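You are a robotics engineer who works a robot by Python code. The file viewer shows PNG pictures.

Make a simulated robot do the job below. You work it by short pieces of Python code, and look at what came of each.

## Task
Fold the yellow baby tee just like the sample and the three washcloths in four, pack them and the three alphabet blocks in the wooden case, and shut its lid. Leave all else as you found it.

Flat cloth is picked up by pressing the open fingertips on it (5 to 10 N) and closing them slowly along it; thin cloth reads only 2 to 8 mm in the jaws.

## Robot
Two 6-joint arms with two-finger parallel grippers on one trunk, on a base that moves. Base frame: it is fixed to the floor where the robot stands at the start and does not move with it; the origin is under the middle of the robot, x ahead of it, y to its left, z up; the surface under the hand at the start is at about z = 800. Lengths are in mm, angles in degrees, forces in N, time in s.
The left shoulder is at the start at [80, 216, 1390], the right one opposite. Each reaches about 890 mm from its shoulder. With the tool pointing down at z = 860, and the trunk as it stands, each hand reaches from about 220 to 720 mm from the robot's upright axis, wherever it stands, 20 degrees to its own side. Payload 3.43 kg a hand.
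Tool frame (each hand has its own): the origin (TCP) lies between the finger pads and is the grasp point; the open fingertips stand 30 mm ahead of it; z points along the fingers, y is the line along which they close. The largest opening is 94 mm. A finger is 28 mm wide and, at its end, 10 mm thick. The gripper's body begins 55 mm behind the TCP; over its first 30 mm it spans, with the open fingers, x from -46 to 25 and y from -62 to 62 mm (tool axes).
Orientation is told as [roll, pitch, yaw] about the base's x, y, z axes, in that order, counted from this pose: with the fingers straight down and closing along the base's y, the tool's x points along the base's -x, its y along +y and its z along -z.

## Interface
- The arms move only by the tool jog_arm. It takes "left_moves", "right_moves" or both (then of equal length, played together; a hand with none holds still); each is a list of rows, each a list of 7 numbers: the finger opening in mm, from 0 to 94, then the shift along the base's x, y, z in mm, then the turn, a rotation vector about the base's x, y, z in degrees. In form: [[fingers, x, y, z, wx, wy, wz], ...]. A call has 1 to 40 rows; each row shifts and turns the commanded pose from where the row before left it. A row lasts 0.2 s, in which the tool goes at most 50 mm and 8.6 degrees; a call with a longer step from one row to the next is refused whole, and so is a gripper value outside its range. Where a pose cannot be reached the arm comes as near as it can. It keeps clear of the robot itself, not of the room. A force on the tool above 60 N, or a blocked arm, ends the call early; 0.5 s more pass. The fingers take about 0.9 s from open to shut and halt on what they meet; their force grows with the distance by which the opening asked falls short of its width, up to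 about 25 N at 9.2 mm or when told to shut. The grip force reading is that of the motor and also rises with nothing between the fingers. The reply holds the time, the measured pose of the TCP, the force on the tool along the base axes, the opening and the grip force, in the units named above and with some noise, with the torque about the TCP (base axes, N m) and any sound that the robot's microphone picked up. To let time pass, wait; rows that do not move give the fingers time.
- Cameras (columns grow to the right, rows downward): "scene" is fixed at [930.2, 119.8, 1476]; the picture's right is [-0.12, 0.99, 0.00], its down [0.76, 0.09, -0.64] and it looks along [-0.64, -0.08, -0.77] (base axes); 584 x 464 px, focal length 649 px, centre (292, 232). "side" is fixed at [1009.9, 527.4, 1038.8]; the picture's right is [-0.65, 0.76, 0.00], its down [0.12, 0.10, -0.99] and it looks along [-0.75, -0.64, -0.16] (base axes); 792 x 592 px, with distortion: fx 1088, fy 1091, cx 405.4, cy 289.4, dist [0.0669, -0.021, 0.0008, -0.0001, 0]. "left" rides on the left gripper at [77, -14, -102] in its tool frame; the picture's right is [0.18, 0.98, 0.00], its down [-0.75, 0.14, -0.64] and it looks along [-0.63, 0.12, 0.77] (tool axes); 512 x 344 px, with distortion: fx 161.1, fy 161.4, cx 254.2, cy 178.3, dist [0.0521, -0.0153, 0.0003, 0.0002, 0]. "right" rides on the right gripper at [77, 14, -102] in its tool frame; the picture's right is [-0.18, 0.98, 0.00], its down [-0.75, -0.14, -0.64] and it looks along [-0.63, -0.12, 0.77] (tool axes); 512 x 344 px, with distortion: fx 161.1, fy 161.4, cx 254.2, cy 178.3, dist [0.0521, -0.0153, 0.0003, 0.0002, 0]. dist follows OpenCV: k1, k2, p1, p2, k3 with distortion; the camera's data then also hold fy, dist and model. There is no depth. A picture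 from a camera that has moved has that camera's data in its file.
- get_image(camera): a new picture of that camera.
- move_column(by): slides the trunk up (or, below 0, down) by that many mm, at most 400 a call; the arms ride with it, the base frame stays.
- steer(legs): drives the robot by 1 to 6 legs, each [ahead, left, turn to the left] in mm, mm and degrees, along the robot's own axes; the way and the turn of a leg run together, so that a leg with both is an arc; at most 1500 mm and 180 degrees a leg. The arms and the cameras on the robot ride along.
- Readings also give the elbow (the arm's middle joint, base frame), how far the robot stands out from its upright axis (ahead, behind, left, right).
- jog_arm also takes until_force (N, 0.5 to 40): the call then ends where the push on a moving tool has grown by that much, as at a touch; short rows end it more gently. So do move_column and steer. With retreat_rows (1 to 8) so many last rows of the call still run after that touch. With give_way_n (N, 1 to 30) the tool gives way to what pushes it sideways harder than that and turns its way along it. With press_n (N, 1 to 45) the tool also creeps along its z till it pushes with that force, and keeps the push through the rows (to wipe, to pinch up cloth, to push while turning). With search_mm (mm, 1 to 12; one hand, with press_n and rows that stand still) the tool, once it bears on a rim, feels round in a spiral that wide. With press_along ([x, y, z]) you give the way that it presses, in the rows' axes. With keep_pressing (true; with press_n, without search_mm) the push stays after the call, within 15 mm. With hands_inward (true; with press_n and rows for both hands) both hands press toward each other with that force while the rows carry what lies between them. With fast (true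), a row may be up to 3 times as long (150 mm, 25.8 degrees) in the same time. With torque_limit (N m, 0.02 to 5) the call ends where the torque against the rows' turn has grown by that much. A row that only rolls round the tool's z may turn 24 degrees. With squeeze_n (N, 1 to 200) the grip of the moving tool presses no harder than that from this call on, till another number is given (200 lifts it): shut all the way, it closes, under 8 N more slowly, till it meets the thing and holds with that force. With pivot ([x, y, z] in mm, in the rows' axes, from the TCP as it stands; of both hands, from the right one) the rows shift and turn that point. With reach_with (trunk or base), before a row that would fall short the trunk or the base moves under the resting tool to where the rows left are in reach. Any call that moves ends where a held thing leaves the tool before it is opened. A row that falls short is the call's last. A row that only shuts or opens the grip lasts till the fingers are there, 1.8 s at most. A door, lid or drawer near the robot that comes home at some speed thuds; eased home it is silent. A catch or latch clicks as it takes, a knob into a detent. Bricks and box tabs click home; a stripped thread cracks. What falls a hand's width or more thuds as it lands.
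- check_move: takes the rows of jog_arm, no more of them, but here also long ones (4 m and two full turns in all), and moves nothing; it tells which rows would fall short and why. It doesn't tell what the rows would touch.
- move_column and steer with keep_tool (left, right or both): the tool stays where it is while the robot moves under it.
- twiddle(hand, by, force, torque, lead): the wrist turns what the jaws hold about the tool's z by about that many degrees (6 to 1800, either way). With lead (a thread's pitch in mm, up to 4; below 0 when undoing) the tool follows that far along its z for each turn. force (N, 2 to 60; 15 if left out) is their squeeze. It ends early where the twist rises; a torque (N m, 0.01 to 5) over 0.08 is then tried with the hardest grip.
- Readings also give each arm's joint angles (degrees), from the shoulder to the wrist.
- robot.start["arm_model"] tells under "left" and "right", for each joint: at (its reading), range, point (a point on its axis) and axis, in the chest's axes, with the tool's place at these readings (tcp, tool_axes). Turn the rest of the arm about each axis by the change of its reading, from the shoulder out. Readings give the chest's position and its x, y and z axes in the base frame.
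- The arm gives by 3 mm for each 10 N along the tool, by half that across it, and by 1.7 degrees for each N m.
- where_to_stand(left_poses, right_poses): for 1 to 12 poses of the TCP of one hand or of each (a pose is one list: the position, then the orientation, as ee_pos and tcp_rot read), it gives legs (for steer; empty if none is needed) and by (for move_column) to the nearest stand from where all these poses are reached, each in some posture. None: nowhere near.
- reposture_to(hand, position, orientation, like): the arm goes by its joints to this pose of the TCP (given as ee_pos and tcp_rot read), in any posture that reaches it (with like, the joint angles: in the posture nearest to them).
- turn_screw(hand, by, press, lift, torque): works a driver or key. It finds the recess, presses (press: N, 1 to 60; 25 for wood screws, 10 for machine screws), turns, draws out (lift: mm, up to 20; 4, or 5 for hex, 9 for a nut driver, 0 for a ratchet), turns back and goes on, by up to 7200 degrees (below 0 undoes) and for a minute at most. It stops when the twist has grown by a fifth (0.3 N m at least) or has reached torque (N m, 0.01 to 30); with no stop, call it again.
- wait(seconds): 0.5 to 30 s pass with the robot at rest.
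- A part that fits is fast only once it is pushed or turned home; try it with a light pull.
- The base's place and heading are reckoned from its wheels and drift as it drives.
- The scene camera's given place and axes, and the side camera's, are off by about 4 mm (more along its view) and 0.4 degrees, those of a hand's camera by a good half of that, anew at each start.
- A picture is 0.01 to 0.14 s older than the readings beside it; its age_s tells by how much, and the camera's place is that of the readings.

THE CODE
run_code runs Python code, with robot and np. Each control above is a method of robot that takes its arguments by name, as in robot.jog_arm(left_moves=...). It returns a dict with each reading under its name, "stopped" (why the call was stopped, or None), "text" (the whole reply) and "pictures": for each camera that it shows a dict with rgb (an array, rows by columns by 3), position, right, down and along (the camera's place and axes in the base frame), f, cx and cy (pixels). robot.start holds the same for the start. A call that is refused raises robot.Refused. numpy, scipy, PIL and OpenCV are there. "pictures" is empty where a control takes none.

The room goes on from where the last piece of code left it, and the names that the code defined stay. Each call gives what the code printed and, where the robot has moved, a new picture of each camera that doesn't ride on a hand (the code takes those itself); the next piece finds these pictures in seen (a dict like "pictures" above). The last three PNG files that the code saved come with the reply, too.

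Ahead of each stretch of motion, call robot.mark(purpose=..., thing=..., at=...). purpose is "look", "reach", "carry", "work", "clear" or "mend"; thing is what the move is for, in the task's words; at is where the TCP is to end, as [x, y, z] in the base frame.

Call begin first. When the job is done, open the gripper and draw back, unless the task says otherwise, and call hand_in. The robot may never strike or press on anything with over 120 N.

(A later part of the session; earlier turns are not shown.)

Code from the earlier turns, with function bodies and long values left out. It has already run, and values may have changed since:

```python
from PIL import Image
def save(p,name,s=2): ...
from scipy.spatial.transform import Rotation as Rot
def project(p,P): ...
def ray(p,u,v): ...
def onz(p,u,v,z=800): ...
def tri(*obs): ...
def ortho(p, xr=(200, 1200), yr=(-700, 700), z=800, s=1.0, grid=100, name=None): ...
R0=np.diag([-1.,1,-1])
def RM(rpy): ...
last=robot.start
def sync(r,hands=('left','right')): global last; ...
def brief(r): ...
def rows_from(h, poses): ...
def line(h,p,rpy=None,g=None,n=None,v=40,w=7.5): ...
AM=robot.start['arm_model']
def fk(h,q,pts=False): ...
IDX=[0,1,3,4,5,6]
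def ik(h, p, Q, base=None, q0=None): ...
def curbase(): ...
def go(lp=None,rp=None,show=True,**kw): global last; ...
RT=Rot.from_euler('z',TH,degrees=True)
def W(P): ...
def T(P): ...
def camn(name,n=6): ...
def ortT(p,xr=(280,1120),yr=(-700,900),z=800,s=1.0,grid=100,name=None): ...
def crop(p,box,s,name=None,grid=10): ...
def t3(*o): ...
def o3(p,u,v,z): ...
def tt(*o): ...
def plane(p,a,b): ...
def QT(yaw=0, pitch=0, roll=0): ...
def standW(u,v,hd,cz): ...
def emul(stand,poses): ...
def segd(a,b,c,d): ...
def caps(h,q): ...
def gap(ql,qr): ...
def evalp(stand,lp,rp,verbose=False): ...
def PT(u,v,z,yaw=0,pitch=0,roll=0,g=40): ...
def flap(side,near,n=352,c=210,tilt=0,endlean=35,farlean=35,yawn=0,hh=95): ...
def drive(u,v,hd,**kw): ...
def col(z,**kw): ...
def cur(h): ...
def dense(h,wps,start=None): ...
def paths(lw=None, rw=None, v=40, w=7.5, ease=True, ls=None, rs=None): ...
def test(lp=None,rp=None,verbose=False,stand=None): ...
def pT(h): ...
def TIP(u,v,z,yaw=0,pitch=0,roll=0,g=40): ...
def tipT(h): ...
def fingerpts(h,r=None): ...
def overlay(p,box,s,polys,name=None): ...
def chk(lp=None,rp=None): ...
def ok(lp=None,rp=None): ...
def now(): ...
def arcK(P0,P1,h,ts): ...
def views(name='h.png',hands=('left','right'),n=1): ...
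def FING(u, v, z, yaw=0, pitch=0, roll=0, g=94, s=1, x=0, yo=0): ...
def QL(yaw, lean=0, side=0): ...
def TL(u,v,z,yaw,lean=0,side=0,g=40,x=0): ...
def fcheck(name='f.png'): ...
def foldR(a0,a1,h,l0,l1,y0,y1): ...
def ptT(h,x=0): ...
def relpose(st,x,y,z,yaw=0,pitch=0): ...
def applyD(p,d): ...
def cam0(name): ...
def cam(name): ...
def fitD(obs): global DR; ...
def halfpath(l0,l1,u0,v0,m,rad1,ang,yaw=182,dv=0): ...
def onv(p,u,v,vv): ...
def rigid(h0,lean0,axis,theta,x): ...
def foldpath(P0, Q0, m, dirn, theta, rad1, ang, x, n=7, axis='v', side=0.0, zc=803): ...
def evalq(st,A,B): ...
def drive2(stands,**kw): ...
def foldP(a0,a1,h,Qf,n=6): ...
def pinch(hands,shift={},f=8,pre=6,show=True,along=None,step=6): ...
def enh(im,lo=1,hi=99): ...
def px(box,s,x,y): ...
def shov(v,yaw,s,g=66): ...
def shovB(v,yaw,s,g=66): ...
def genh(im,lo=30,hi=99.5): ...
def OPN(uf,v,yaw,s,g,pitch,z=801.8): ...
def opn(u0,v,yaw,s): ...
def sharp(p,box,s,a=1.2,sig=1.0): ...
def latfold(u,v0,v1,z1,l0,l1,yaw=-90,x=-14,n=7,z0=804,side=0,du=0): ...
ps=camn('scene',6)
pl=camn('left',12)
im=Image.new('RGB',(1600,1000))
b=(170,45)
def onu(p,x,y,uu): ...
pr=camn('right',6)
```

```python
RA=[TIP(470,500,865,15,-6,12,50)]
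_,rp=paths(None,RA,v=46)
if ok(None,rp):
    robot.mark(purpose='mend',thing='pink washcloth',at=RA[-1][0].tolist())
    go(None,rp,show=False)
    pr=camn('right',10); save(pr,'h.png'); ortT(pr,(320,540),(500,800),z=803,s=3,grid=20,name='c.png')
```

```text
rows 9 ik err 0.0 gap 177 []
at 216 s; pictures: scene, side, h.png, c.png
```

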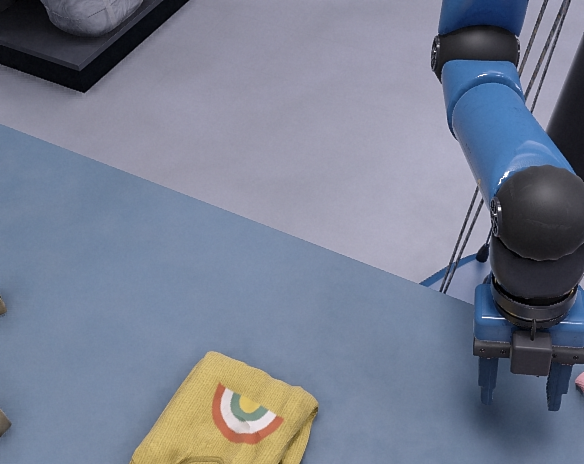

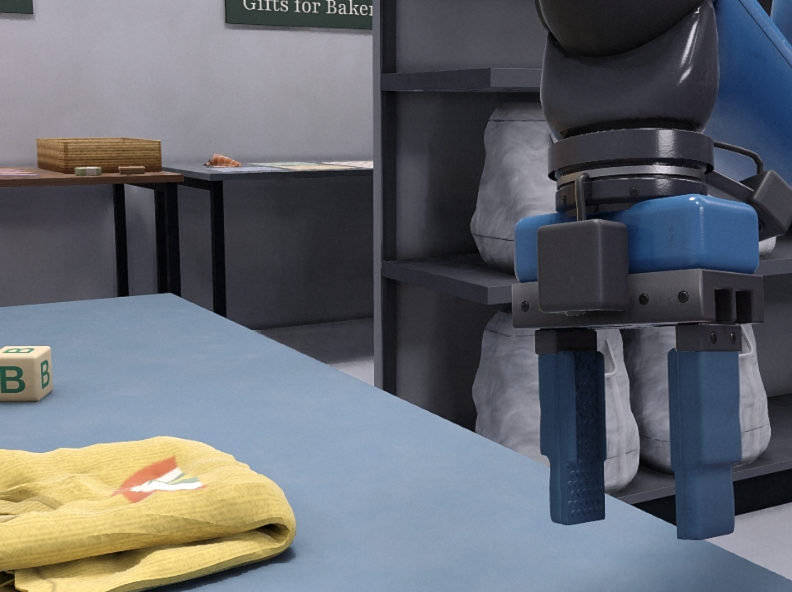

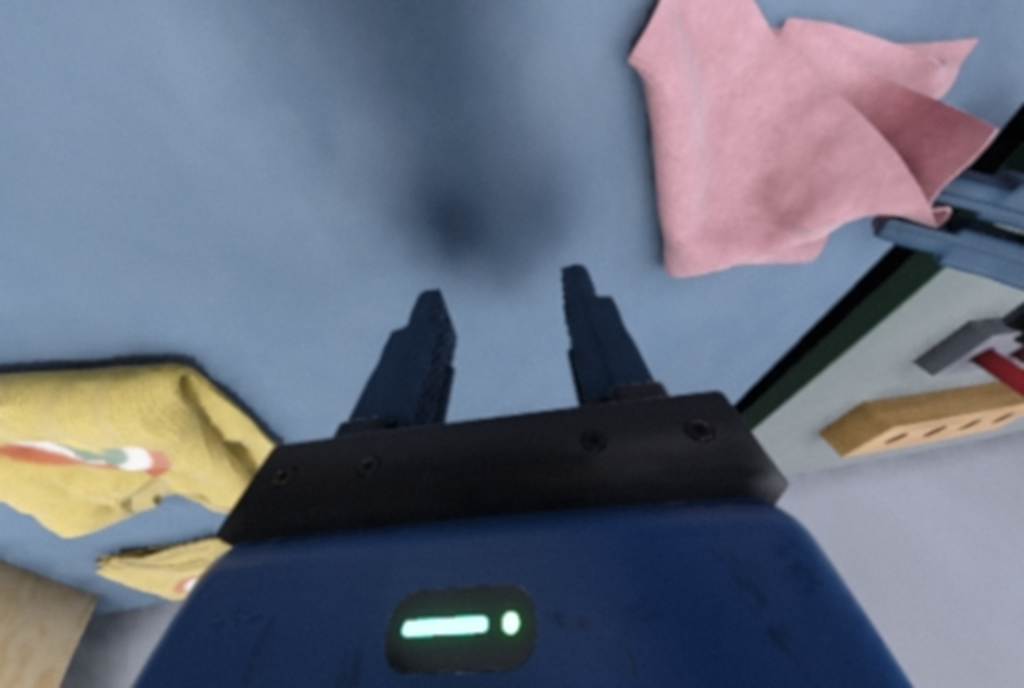

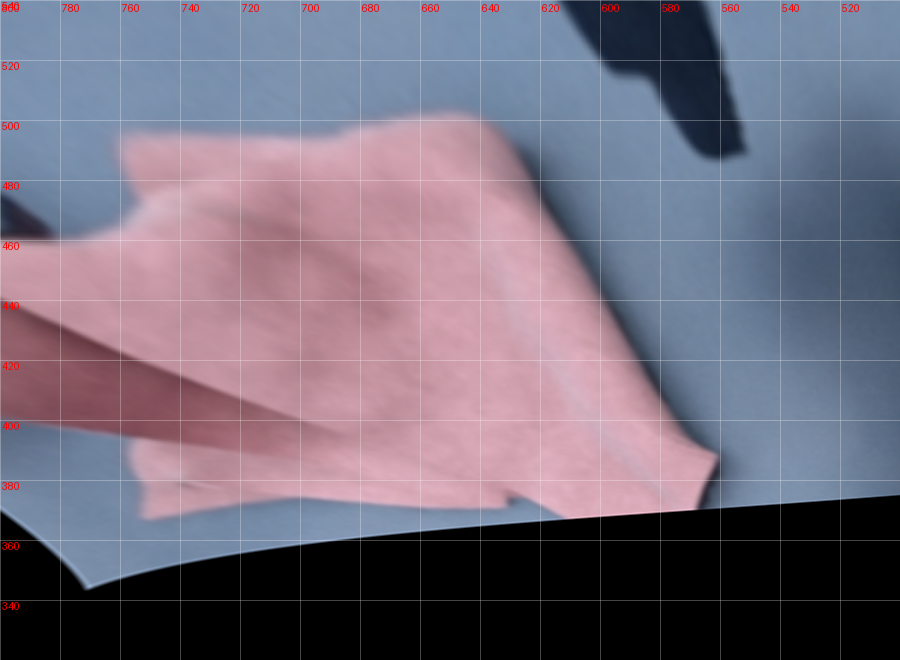

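```python
F=latfold(433,512,699,860,50,-42,side=10,z0=808)
B=F[::-1][1:]
lp,_=paths(B,None,v=26)
_,rp=paths(None,[TIP(440,400,900,30,-9,6,50),TIP(390,160,930,50,-12,0,50)],v=46)
rp=rp+[rp[-1]]*(len(lp)-len(rp))
if ok(lp,rp):
    robot.mark(purpose='mend',thing='pink washcloth',at=B[-1][0].tolist())
    go(lp,rp); print(ptT('left',-14))
    pl=camn('left',8); save(pl,'h.png'); ps=camn('scene',4); enh(crop(ps,(464,320,584,464),6,grid=0)).save('a.png')
```

```text
rows 14 ik err 6.3 gap 98 [(9, 3, 0), (10, 6, 0), (11, 6, 0)]
left hand would fall short: row 11 (row 11: joint 5 at its end (1 is at the shoulder); short by 11.0 mm and 4.0 degrees; no clear posture reaches the last pose from here; it does with the base 0.0 mm ahead and -300.0 to the left; with reach_with the robot looks for a place from which the rows are in reach)
at 216 s; pictures: scene, side
```

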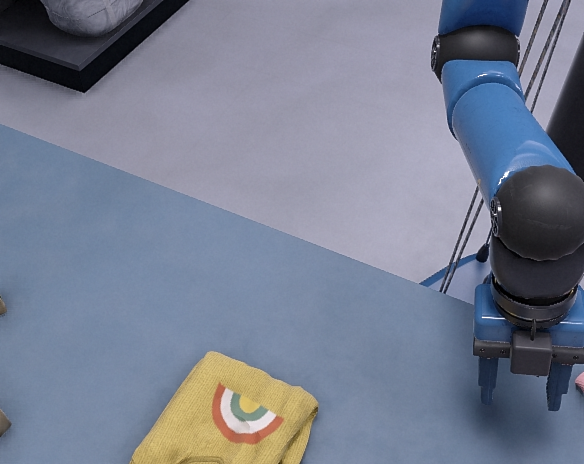

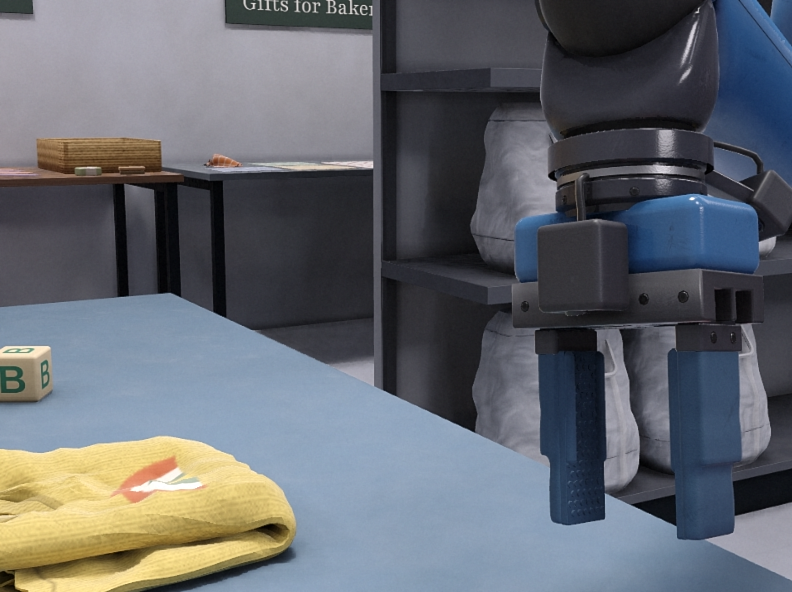

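```python
F=latfold(433,519,699,860,50,-42,side=13,z0=808)
B=F[::-1][1:]
lp,_=paths(B,None,v=26)
_,rp=paths(None,[TIP(440,400,900,30,-9,6,50),TIP(390,160,930,50,-12,0,50)],v=46)
rp=rp+[rp[-1]]*(len(lp)-len(rp))
if ok(lp,rp):
    robot.mark(purpose='mend',thing='pink washcloth',at=B[-1][0].tolist())
    go(lp,rp); print(ptT('left',-14))
    pl=camn('left',8); save(pl,'h.png'); ps=camn('scene',4); enh(crop(ps,(464,320,584,464),6,grid=0)).save('a.png')
```

```text
rows 14 ik err 2.4 gap 103 [(11, 2, 0)]
t 219.6 stopped None base [196.1, 483.1, -18.5] chest [194.1, 483.7, 1384.6]
  left [576.9, 331.6, 835.3] [-0.1, 50.0, -109.9] F [0.1, 2.2, -1.5] w 9.6 gf 20.2 q [-50.2, 31.4, 0.0, 41.8, -32.6, -111.6, -42.4]
  right [415.3, 23.6, 959.4] [-9.2, -7.6, 30.9] F [-1.0, 1.5, -0.5] w 51.9 gf 0.1 q [32.4, -7.4, 0.0, 130.0, 6.6, -112.2, -78.3]
[433. 519. 808.]
at 220 s; pictures: scene, side, h.png, a.png
```

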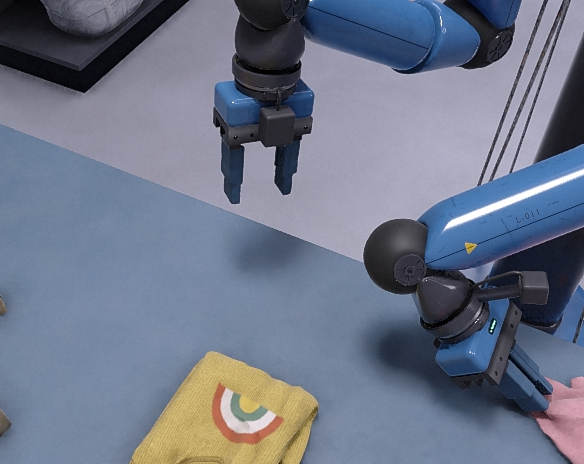

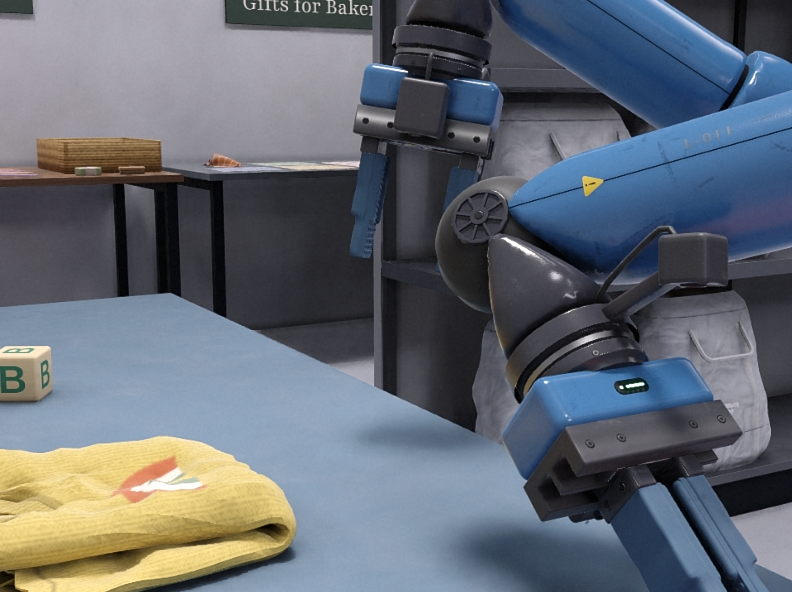

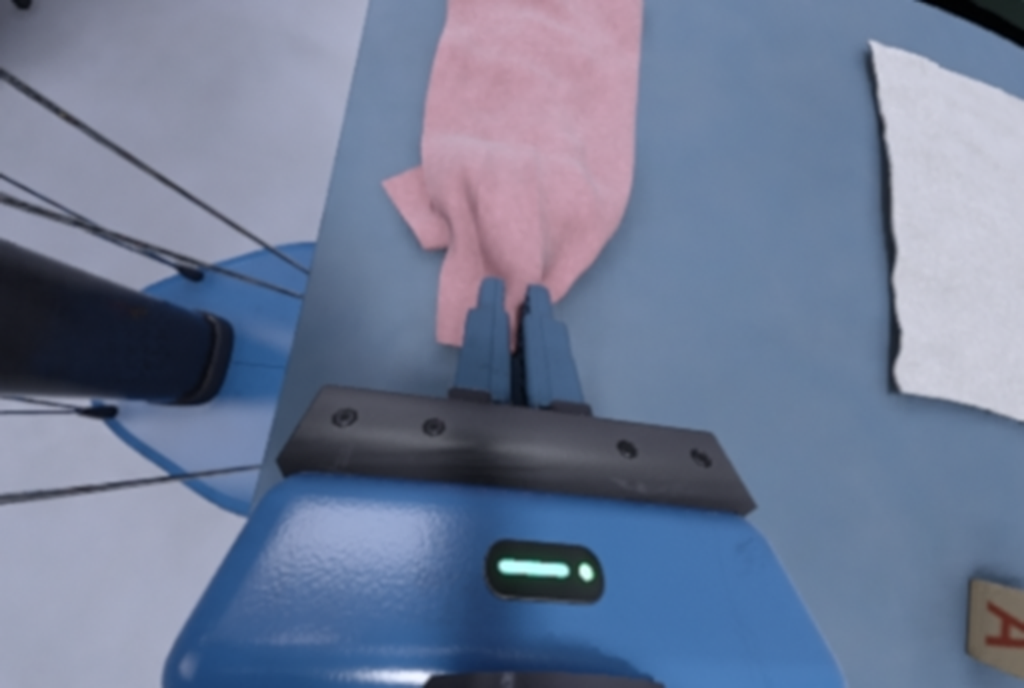

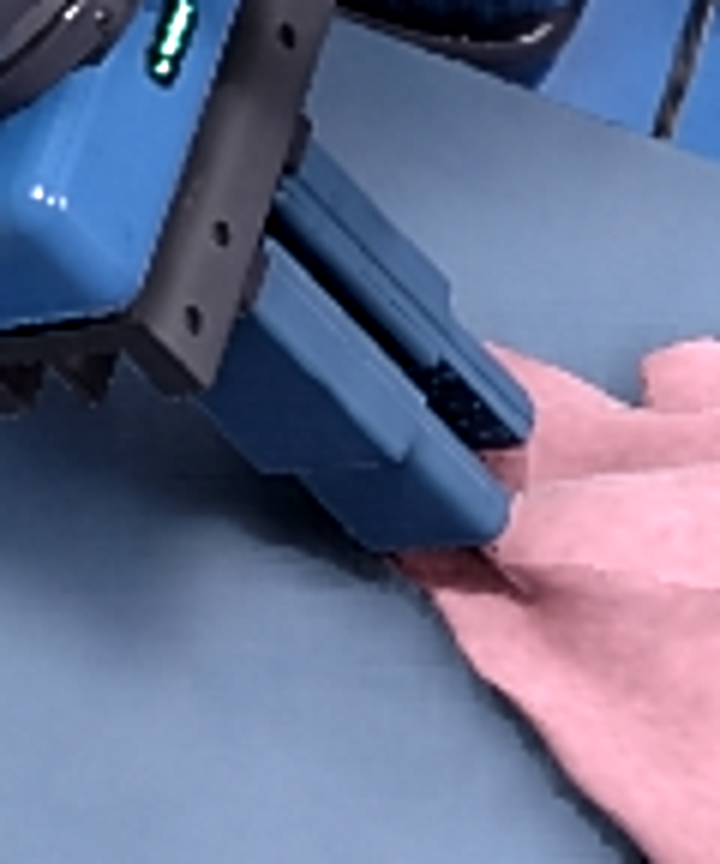

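```python
q=dict(pl); q['position']=np.array(pl['position'])+W(np.array([0,4.1,-5.5]))
for nm,(x,y) in [('near corner',(418,345)),('near edge',(426,290)),('near mid',(418,150)),('far corner',(587,380)),('far mid',(635,130))]:
    print(nm,np.round(T(onz(q,x/2,y/2,803))))
ortT(pl,(320,540),(480,700),z=804,s=4,grid=20,name='c.png')
```

```text
near corner [394. 508. 803.]
near edge [394. 535. 803.]
near mid [379. 608. 803.]
far corner [477. 503. 803.]
far mid [494. 648. 803.]
at 220 s; pictures: c.png
```

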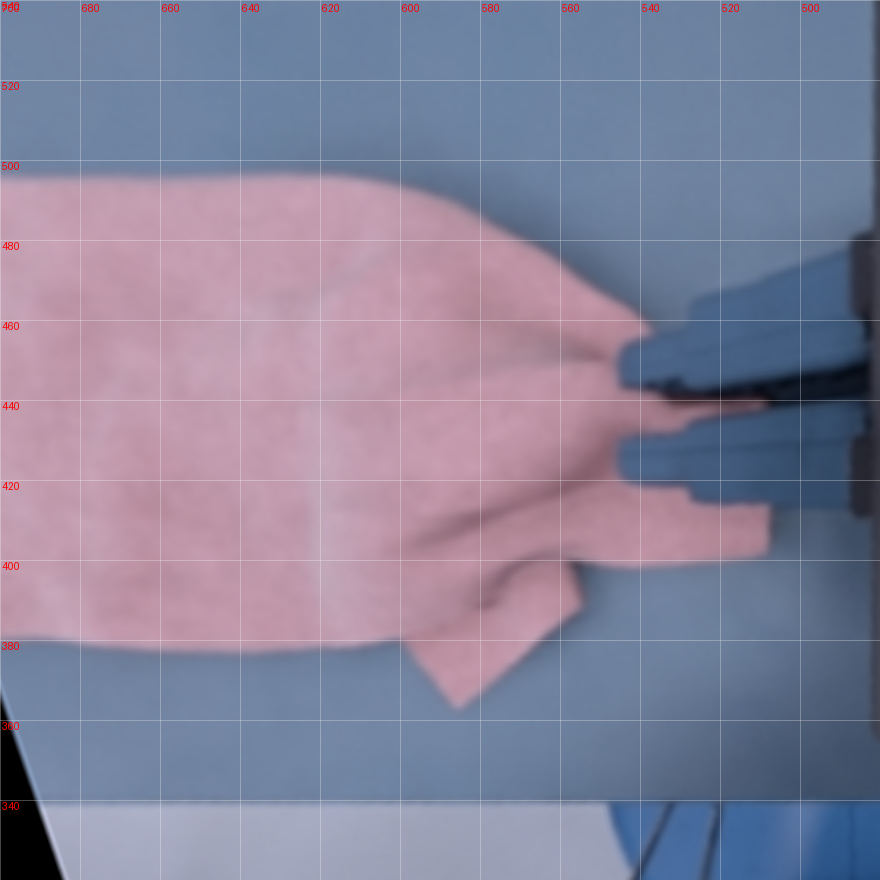

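```python
print(AM['right']['range'])
def EG(u,v,z,pitch,g=0,yaw=0,s=1):
    # edge grip: closing axis in the u-z plane; s=+1: camera toward -v, s=-1: camera toward +v; pitch<0: wrist toward the robot
    return TIP(u,v,z,90*s,pitch,0,g) if yaw==0 else (lambda Q:(W([u,v,z])-30*(Q.as_matrix()@R0)[:,2],Q,g))(RT*Rot.from_euler('z',yaw,degrees=True)*Rot.from_euler('y',pitch,degrees=True)*Rot.from_euler('z',90*s,degrees=True))
def efold(v,p0,p1,s,u0=334,u1=505,z1=850,n=7,m=432,yaw=0):
    r0=m-u0; r1=np.hypot(u1-m,z1-803); ang=180-np.degrees(np.arctan2(z1-803,u1-m)); out=[]
    for t in np.linspace(0,1,n+1):
        a=np.radians(ang*t); rad=r0+(r1-r0)*min(1,t*1.3)
        out.append(EG(m-rad*np.cos(a),v,803+rad*np.sin(a),p0+(p1-p0)*t,0,yaw,s))
    return out
def ikpath(h,P,st,q0=None):
    q=q0 if q0 is not None else last[h+'_joint angles']; E=[];Qs=[]
    for p in P:
        q,e=ik(h,p[0],p[1],st,q); E.append(round(e)); Qs.append(np.round(q[IDX]).astype(int).tolist())
    return E,Qs
for stv in[(23,521),(-40,521),(-90,521),(-90,400)]:
  for v0 in(40,150,400):
    for s in(1,-1):
        P=efold(v0,-70,15,s); E,Qs=ikpath('right',P[::-1],standW(*stv,1,1384.6),[0,10,0,90,0,-100,-90*s]); print(stv,v0,s,E[::-1],Qs[-1],Qs[0])
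```

```text
[[-107.0, 107.0], [-66.0, 124.0], [0.0, 0.0], [2.0, 147.0], [-164.0, 164.0], [-115.0, 115.0], [-172.0, 172.0]]
(23, 521) 40 1 [78, 23, 0, 0, 0, 0, 0, 0] [82, -13, 96, 62, -78, -172] [31, 30, 65, -8, -108, -122]
(23, 521) 40 -1 [0, 0, 0, 0, 0, 0, 0, 0] [90, -9, 80, 71, -82, -17] [31, 30, 65, -8, -108, 58]
(23, 521) 150 1 [80, 23, 0, 0, 0, 0, 0, 0] [70, -28, 107, 62, -65, -172] [20, 21, 78, -5, -114, -110]
(23, 521) 150 -1 [0, 0, 0, 0, 0, 0, 0, 0] [89, -25, 92, 72, -80, -21] [20, 21, 78, -5, -114, 70]
(23, 521) 400 1 [0, 0, 0, 0, 0, 0, 0, 3] [-85, -34, 96, -74, -77, 25] [-10, 18, 82, 3, -115, -77]
(23, 521) 400 -1 [75, 18, 0, 0, 0, 0, 0, 3] [-45, -39, 109, -66, -40, 172] [-10, 18, 82, 3, -115, 102]
(-40, 521) 40 1 [60, 1, 0, 0, 0, 0, 0, 0] [71, -11, 92, 64, -67, -172] [28, 43, 41, -7, -98, -117]
(-40, 521) 40 -1 [0, 0, 0, 0, 0, 0, 0, 0] [76, -8, 79, 75, -70, -14] [28, 43, 41, -7, -98, 63]
(-40, 521) 150 1 [54, 0, 0, 0, 0, 0, 0, 0] [57, -25, 102, 65, -53, -172] [18, 33, 60, -4, -107, -107]
(-40, 521) 150 -1 [0, 0, 0, 0, 0, 0, 0, 0] [67, -23, 91, 79, -61, -15] [18, 33, 60, -4, -107, 73]
(-40, 521) 400 1 [0, 0, 0, 0, 0, 0, 0, 0] [-52, -31, 95, -85, -49, 17] [-9, 30, 65, 3, -109, -79]
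(-40, 521) 400 -1 [46, 0, 0, 0, 0, 0, 0, 0] [-38, -33, 104, -69, -35, 172] [-9, 30, 65, 3, -109, 101]
(-90, 521) 40 1 [48, 0, 0, 0, 0, 0, 0, 15] [63, -8, 88, 65, -59, -172] [26, 58, 12, -6, -82, -114]
(-90, 521) 40 -1 [0, 0, 0, 0, 0, 0, 0, 15] [67, -5, 77, 77, -62, -11] [26, 58, 12, -6, -82, 66]
(-90, 521) 150 1 [38, 0, 0, 0, 0, 0, 0, 0] [48, -21, 97, 68, -45, -172] [16, 45, 37, -4, -97, -105]
(-90, 521) 150 -1 [0, 0, 0, 0, 0, 0, 0, 0] [54, -20, 89, 81, -49, -11] [16, 45, 37, -4, -97, 75]
(-90, 521) 400 1 [0, 0, 0, 0, 0, 0, 0, 0] [-37, -26, 93, -88, -35, 12] [-8, 41, 45, 2, -101, -81]
(-90, 521) 400 -1 [30, 0, 0, 0, 0, 0, 0, 0] [-31, -27, 99, -71, -30, 172] [-8, 41, 45, 2, -101, 99]
(-90, 400) 40 1 [37, 0, 0, 0, 0, 0, 0, 0] [46, -22, 97, 68, -42, -172] [15, 44, 39, -4, -98, -104]
(-90, 400) 40 -1 [0, 0, 0, 0, 0, 0, 0, 0] [52, -21, 90, 82, -47, -11] [15, 44, 39, -4, -98, 76]
(-90, 400) 150 1 [20, 0, 0, 0, 0, 0, 0, 0] [14, -30, 99, 78, -11, -172] [5, 39, 48, -1, -103, -94]
(-90, 400) 150 -1 [0, 0, 0, 0, 0, 0, 0, 0] [18, -30, 95, 105, -16, -21] [5, 39, 48, -1, -103, 86]
(-90, 400) 400 1 [0, 0, 0, 0, 0, 0, 0, 0] [-60, -12, 83, -78, -57, 10] [-20, 57, 12, 5, -84, -71]
(-90, 400) 400 -1 [43, 0, 0, 0, 0, 0, 0, 0] [-55, -14, 93, -66, -54, 172] [-20, 57, 12, 5, -84, 109]
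at 220 s; pictures: none, as the robot has not moved
```

```python
LA=[TL(433,519,812,-90,50,0,g=40,x=-14),TL(433,530,860,-90,42,10,g=50,x=-14),TL(420,700,930,-85,5,18,g=50,x=-14),TIP(350,860,980,-70,-32,0,50),TIP(345,870,985,-70,-34,0,50)]
c=cur('right')
RA=[c,c,TIP(410,330,920,65,-11,0,64),TIP(435,600,880,85,-5,0,70),TIP(437,690,845,90,0,0,70)]
lp,rp=paths(LA,RA,v=42)
lp=[TL(433,519,809,-90,50,0,g=25,x=-14),TL(433,519,810,-90,50,0,g=40,x=-14)]+[(p,Q,max(g,40)) for p,Q,g in lp[1:]]; rp=[c]+rp
print(ok(lp,rp))
```

```text
rows 18 ik err 12.9 gap 103 [(2, 13, 0), (3, 12, 0), (4, 6, 0)]
left hand would fall short: row 3, 4, 5, 6, 7, 13, 14, 15, 16, 17, 18 (row 3: joint 5 at its end (1 is at the shoulder); short by 31.0 mm and 6.0 degrees; no clear posture reaches the last pose from here; it does with the base -71.0 mm ahead and 71.0 to the left; with reach_with the robot looks for a place from which the rows are in reach)
False
at 220 s; pictures: scene, side
```

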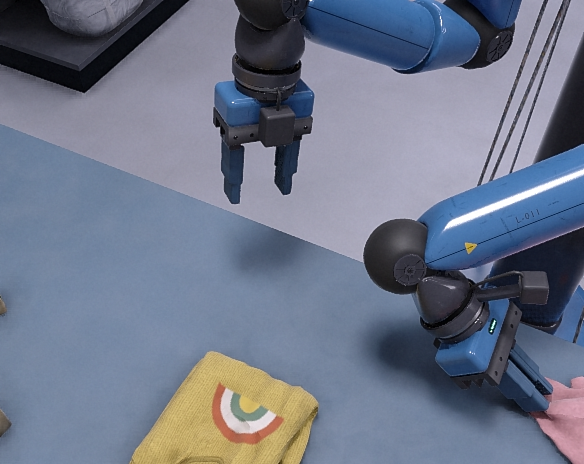

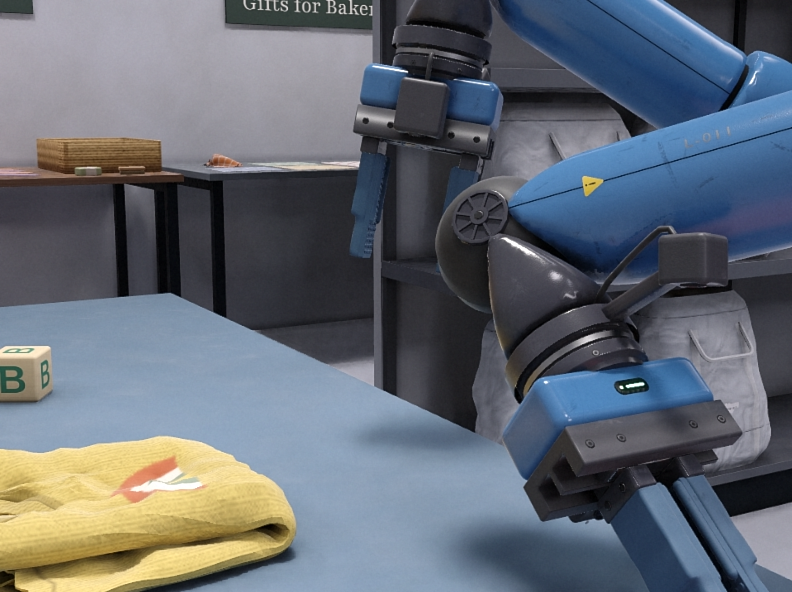

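```python
LA=[TL(433,521,816,-90,49,3,g=40,x=-14),TL(433,540,852,-90,40,12,g=50,x=-14),TL(430,700,905,-85,5,16,g=50,x=-14),TIP(400,870,945,-70,-20,0,50),TIP(400,885,950,-70,-20,0,50)]
RA=[c,c,TIP(410,330,920,65,-11,0,64),TIP(435,600,880,85,-5,0,70),TIP(437,690,845,90,0,0,70)]
lp,rp=paths(LA,RA,v=42)
lp=[TL(433,519,809,-90,50,0,g=25,x=-14),TL(433,519,810,-90,50,0,g=40,x=-14)]+[(p,Q,max(g,40)) for p,Q,g in lp]; rp=[c,c]+rp
if ok(lp,rp):
    robot.mark(purpose='mend',thing='pink washcloth',at=RA[-1][0].tolist())
    go(lp,rp); views('h.png',n=3); ps=camn('scene',4); enh(crop(ps,(464,320,584,464),6,grid=0)).save('a.png')
```

```text
rows 19 ik err 2.5 gap 99 [(3, 2, 0)]
t 224.1 stopped None base [196.0, 483.1, -18.5] chest [194.4, 484.3, 1384.7]
  left [663.1, 704.5, 975.4] [18.8, -6.8, -90.9] F [1.3, -0.3, 0.8] w 49.5 gf 0.1 q [32.8, -8.5, 0.0, 132.7, 11.6, -107.0, -98.9]
  right [642.5, 505.2, 875.4] [-0.1, 0.1, 70.5] F [-0.8, 0.8, 0.9] w 70.8 gf 0.1 q [-48.3, 25.2, 0.0, 72.9, -0.1, -98.1, -40.9]
at 224 s; pictures: scene, side, h.png, a.png
```

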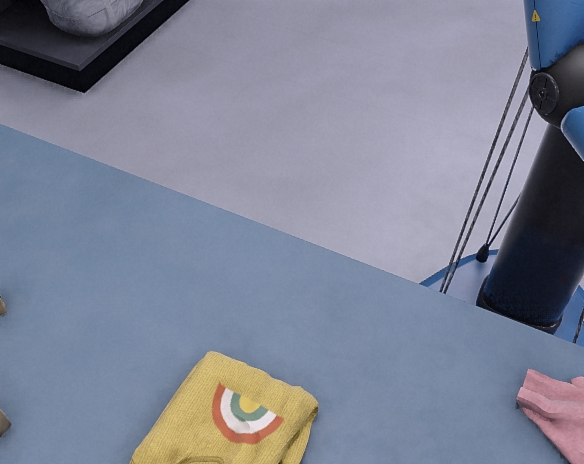

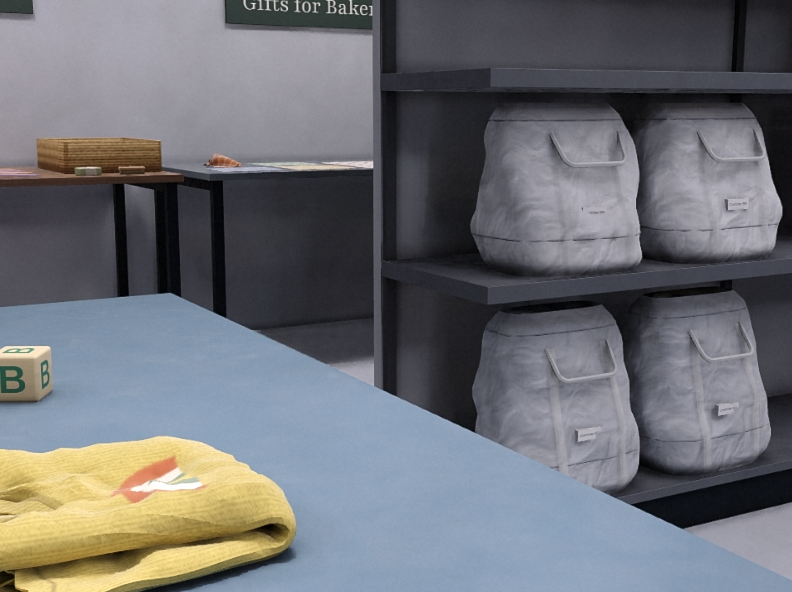

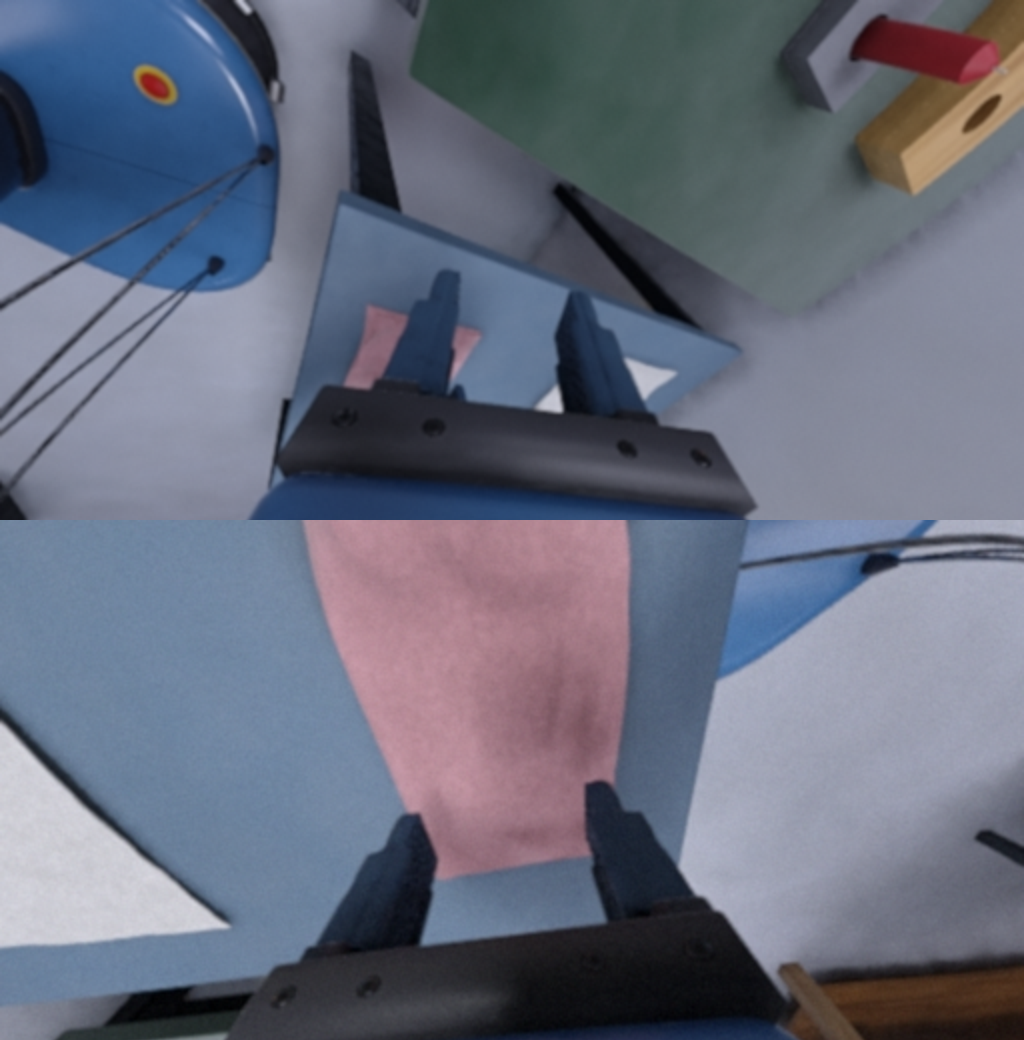

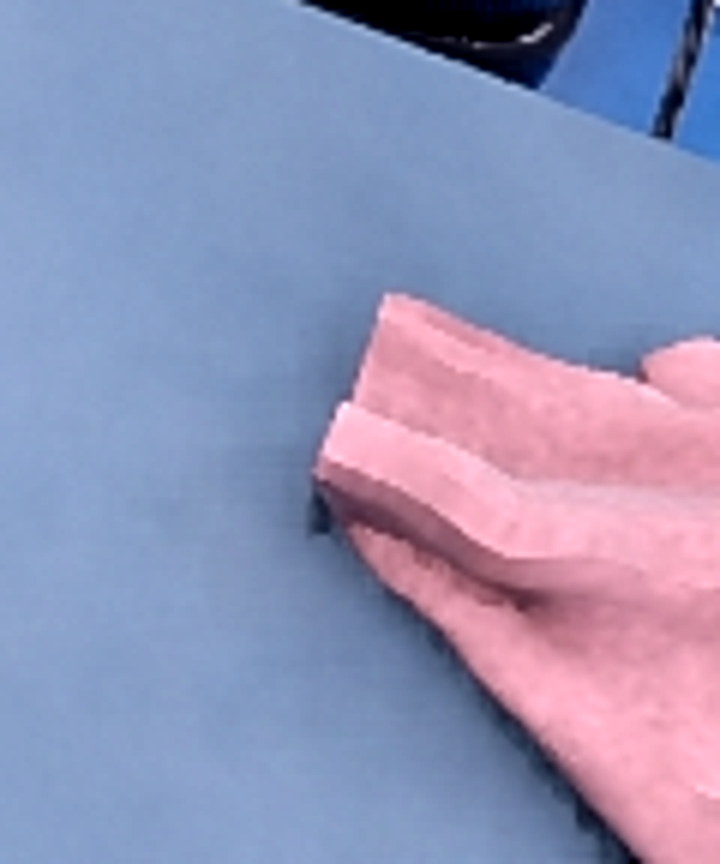

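```python
RA=[TIP(437,690,802.3,90,0,0,70)]
_,r1=paths(None,RA,v=14)
RB=[TIP(u,v,802.3,y,0,0,70) for u,v,y in[(462,688,78),(492,680,60),(526,660,30),(524,630,2),(460,600,0),(378,580,0)]]
_,r2=paths(None,RB,v=28,w=7,rs=RA[-1])
print(len(r1),len(r2))
if ok(None,r1+r2):
    robot.mark(purpose='mend',thing='pink washcloth',at=RB[-1][0].tolist())
    go(None,r1+r2); pr=camn('right',6); save(pr,'h.png')
```

```text
5 20
rows 25 ik err 0.0 gap 113 []
t 229.5 stopped None base [196.0, 483.1, -18.5] chest [194.2, 484.2, 1384.7]
  left [662.9, 704.4, 975.5] [18.8, -6.8, -90.9] F [1.0, -0.2, 0.2] w 49.5 gf 0.0 q [32.8, -8.5, 0.0, 132.7, 11.6, -107.0, -98.9]
  right [549.6, 421.7, 833.2] [0.0, -0.2, -19.4] F [-0.2, -0.2, -0.6] w 69.9 gf 0.1 q [-44.4, 4.7, 0.0, 94.0, -0.1, -98.7, 45.1]
at 230 s; pictures: scene, side, h.png
```

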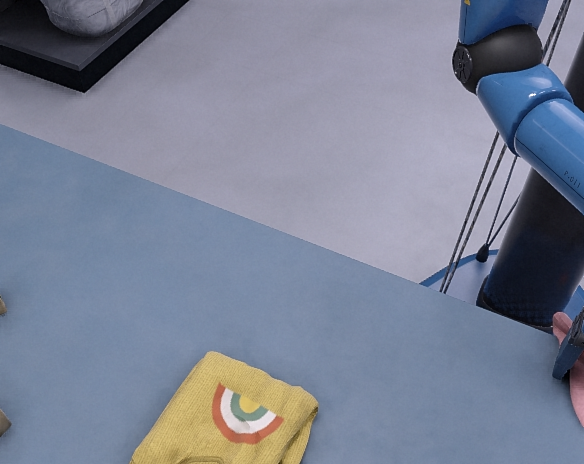

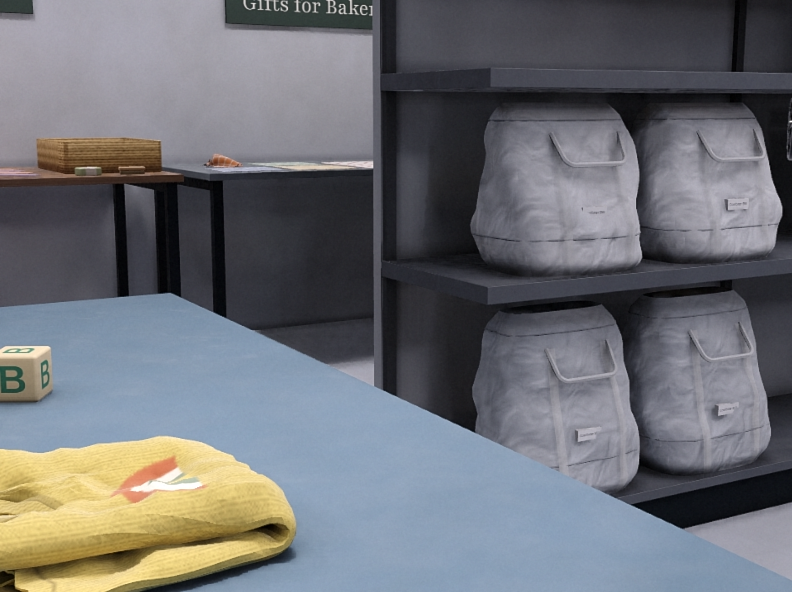

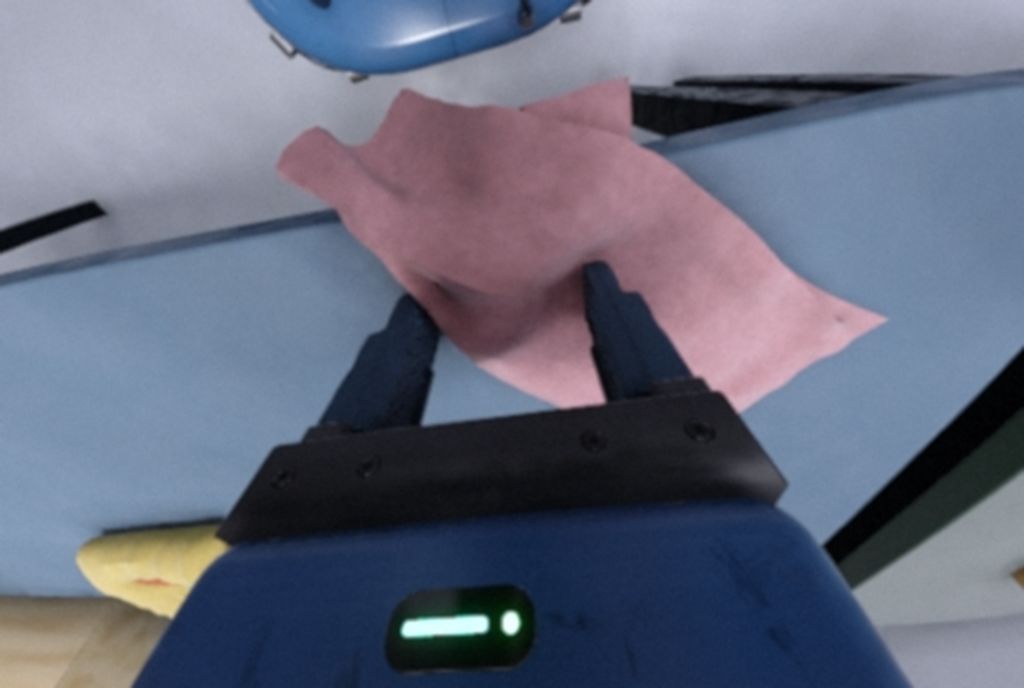

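```python
pr=camn('right',10); pl=camn('left',6)
im=Image.new('RGB',(1600,900))
im.paste(ortT(pr,(240,560),(480,790),z=804,s=2.55,grid=20),(0,0)); im.paste(ortT(pl,(240,560),(480,790),z=804,s=2.55,grid=20),(800,0)); im.save('c.png')
print(tipT('right'),last['right_ee_pos'])
```

```text
[378.  580.  802.3] [549.6, 421.7, 833.2]
at 230 s; pictures: c.png
```

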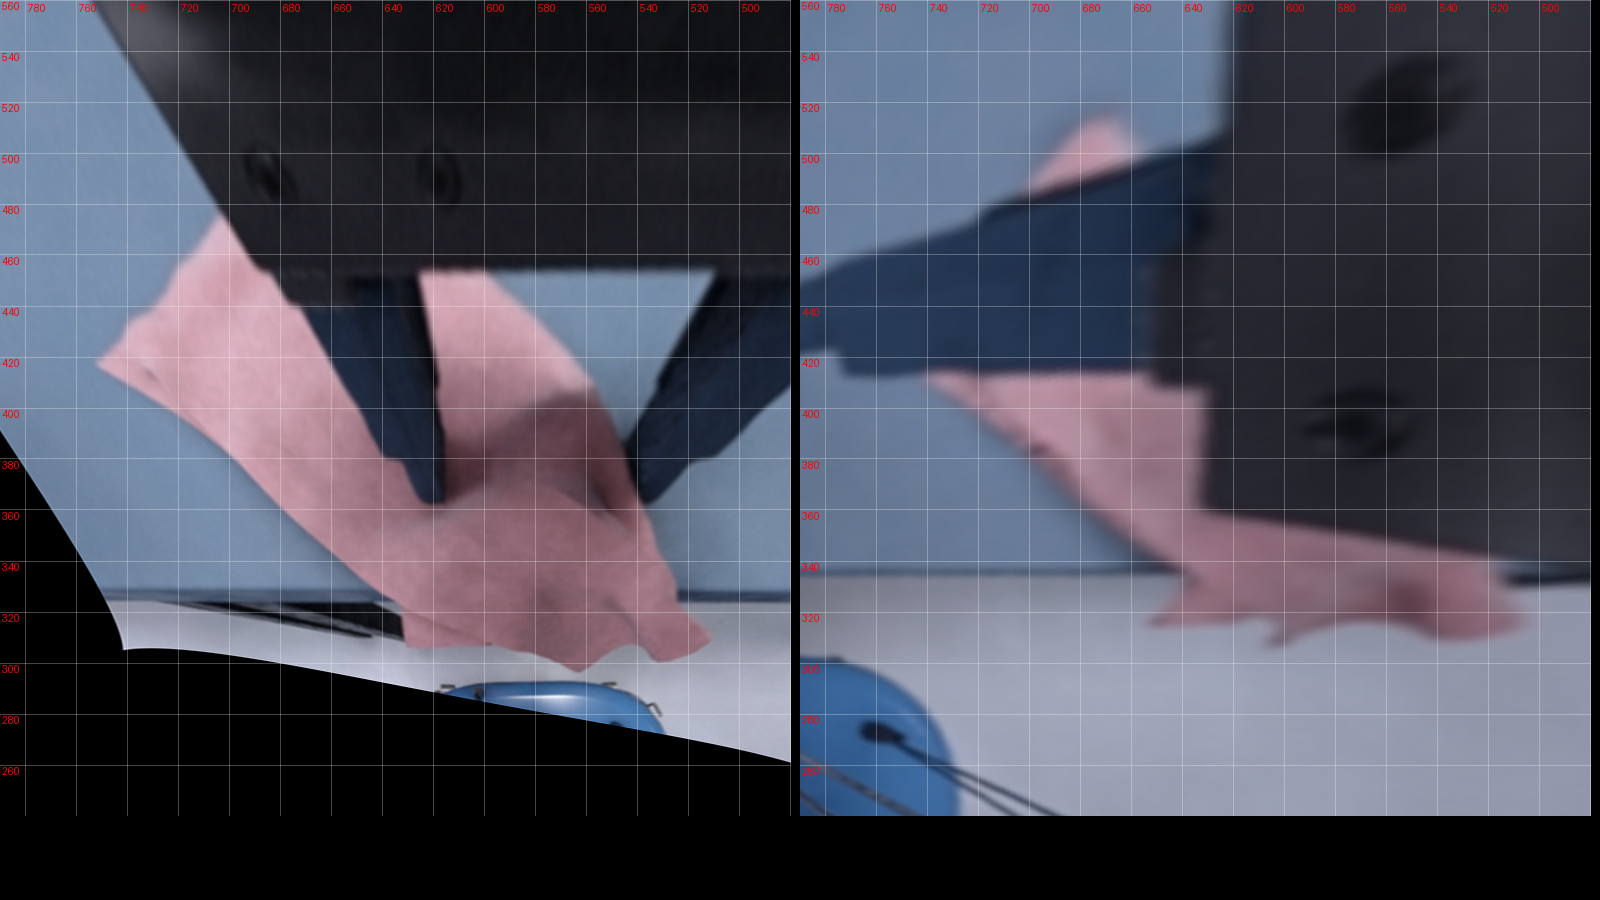

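```python
robot.mark(purpose='mend',thing='pink washcloth',at=TIP(466,678,803,-49)[0].tolist())
a=[cur('right')]*3+[TIP(378+d,580,802.3,0,0,0,70) for d in(8,20,33,44)]
r=go(None,a,press_n=7); print(tipT('right'))
z=tipT('right')
_,rp=paths(None,[TIP(424,584,828,-6,0,0,62),TIP(462,665,845,-45,0,0,40)],v=36)
if ok(None,rp):
    go(None,rp,show=False)
    pr=camn('right',6); save(pr,'h.png'); ortT(pr,(280,600),(480,790),z=804,s=2.8,grid=20,name='c.png')
```

```text
t 231.4 stopped None base [196.1, 483.2, -18.5] chest [194.1, 484.3, 1384.7]
  left [662.8, 704.5, 975.5] [18.9, -6.8, -90.9] F [1.5, -0.5, 0.3] w 49.5 gf 0.0 q [32.8, -8.6, 0.0, 132.7, 11.6, -107.0, -98.9]
  right [591.6, 407.9, 831.3] [0.5, 0.0, -19.2] F [-0.7, 0.2, 5.7] w 69.9 gf 0.0 q [-39.9, 9.9, 0.0, 87.1, 0.4, -96.8, 40.5]
[421.5 582.2 801.3]
rows 8 ik err 0.0 gap 104 []
at 234 s; pictures: scene, side, h.png, c.png
```

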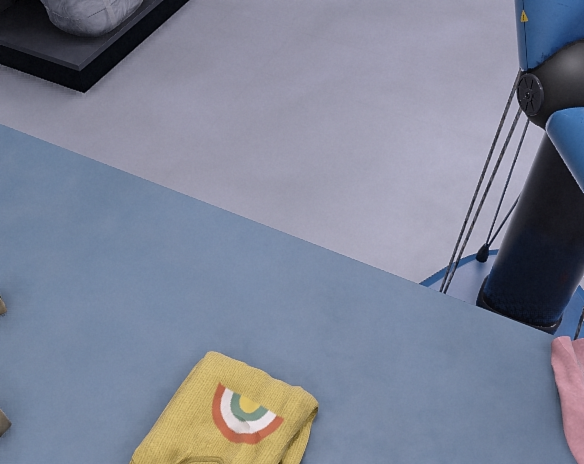

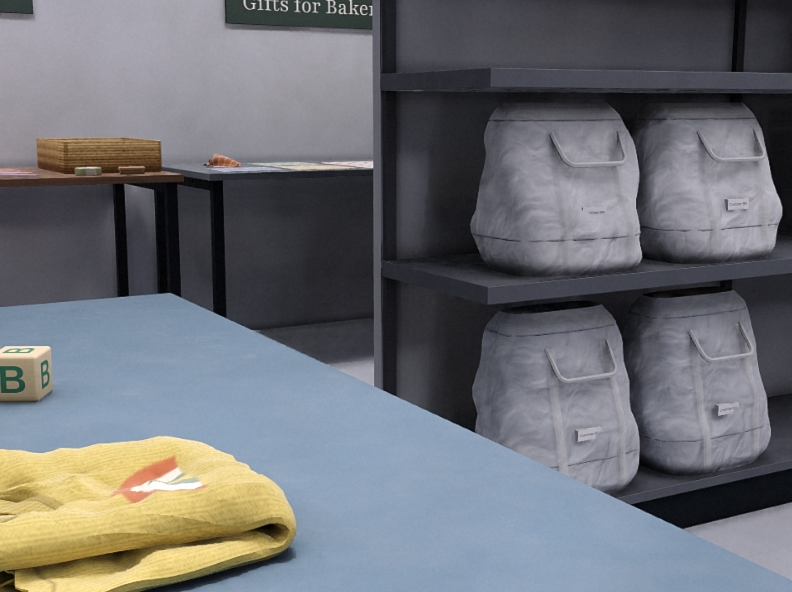

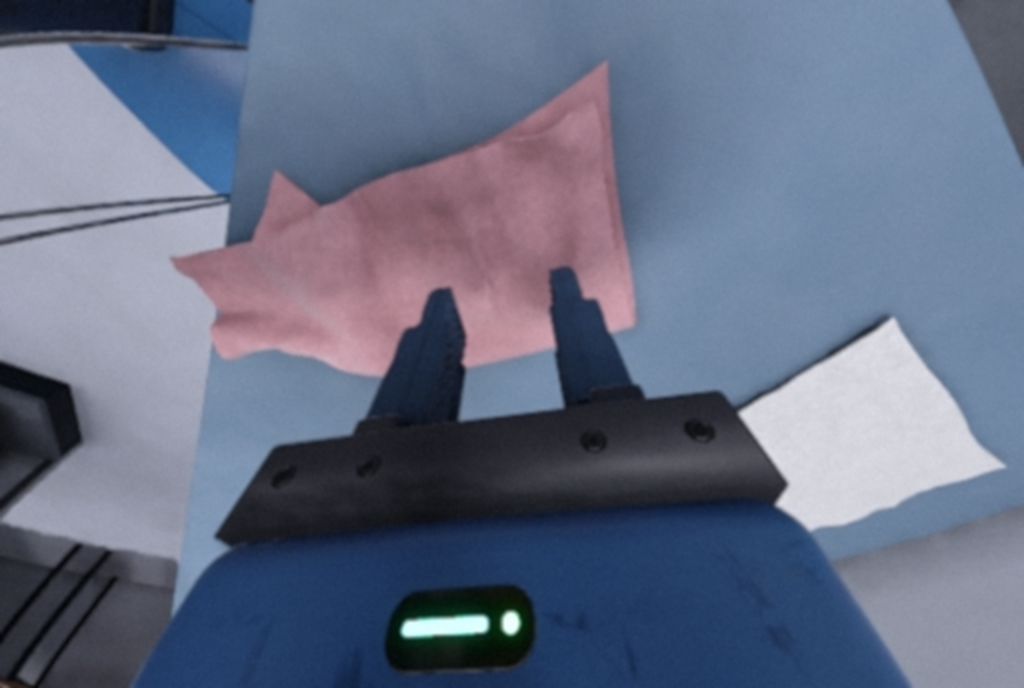

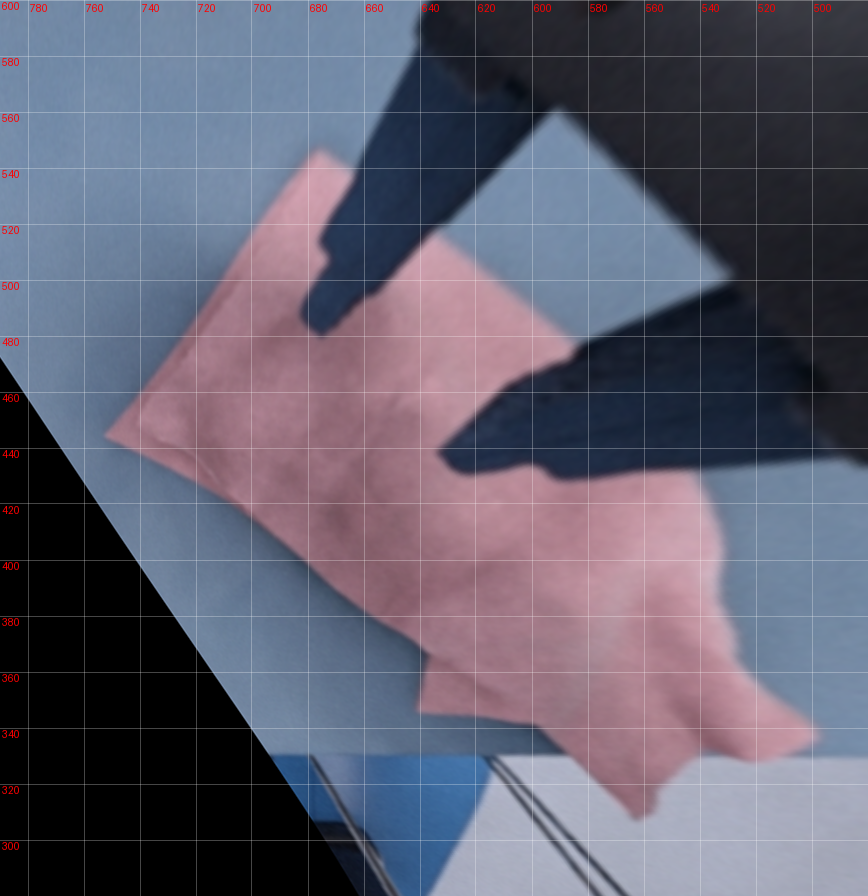

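```python
RA=[TIP(467,675,804,-37,0,0,40)]
_,r1=paths(None,RA,v=16)
robot.mark(purpose='mend',thing='pink washcloth',at=TIP(378,600,802,-90)[0].tolist())
go(None,r1,show=False)
RB=[TIP(u,v,804,y,0,0,40) for u,v,y in[(468,668,-55),(452,650,-80),(425,630,-90),(378,600,-90)]]
_,r2=paths(None,RB,v=22,w=6.5)
r2=[cur('right')]*2+r2
if ok(None,r2):
    go(None,r2,press_n=8); print(tipT('right')); pr=camn('right',6); save(pr,'h.png')
```

```text
rows 14 ik err 0.0 gap 109 []
t 238.0 stopped None base [196.0, 483.1, -18.5] chest [193.5, 484.2, 1384.6]
  left [662.5, 704.4, 975.7] [18.9, -6.8, -90.9] F [1.5, 0.6, -0.3] w 49.5 gf 0.0 q [32.8, -8.5, 0.0, 132.7, 11.6, -107.0, -98.9]
  right [558.5, 438.8, 831.8] [0.0, 0.4, -109.9] F [2.2, -1.2, 9.3] w 38.7 gf 0.2 q [-45.8, 7.1, 0.0, 90.8, 0.3, -97.6, 137.0]
[380.  600.3 801.8]
at 240 s; pictures: scene, side, h.png
```

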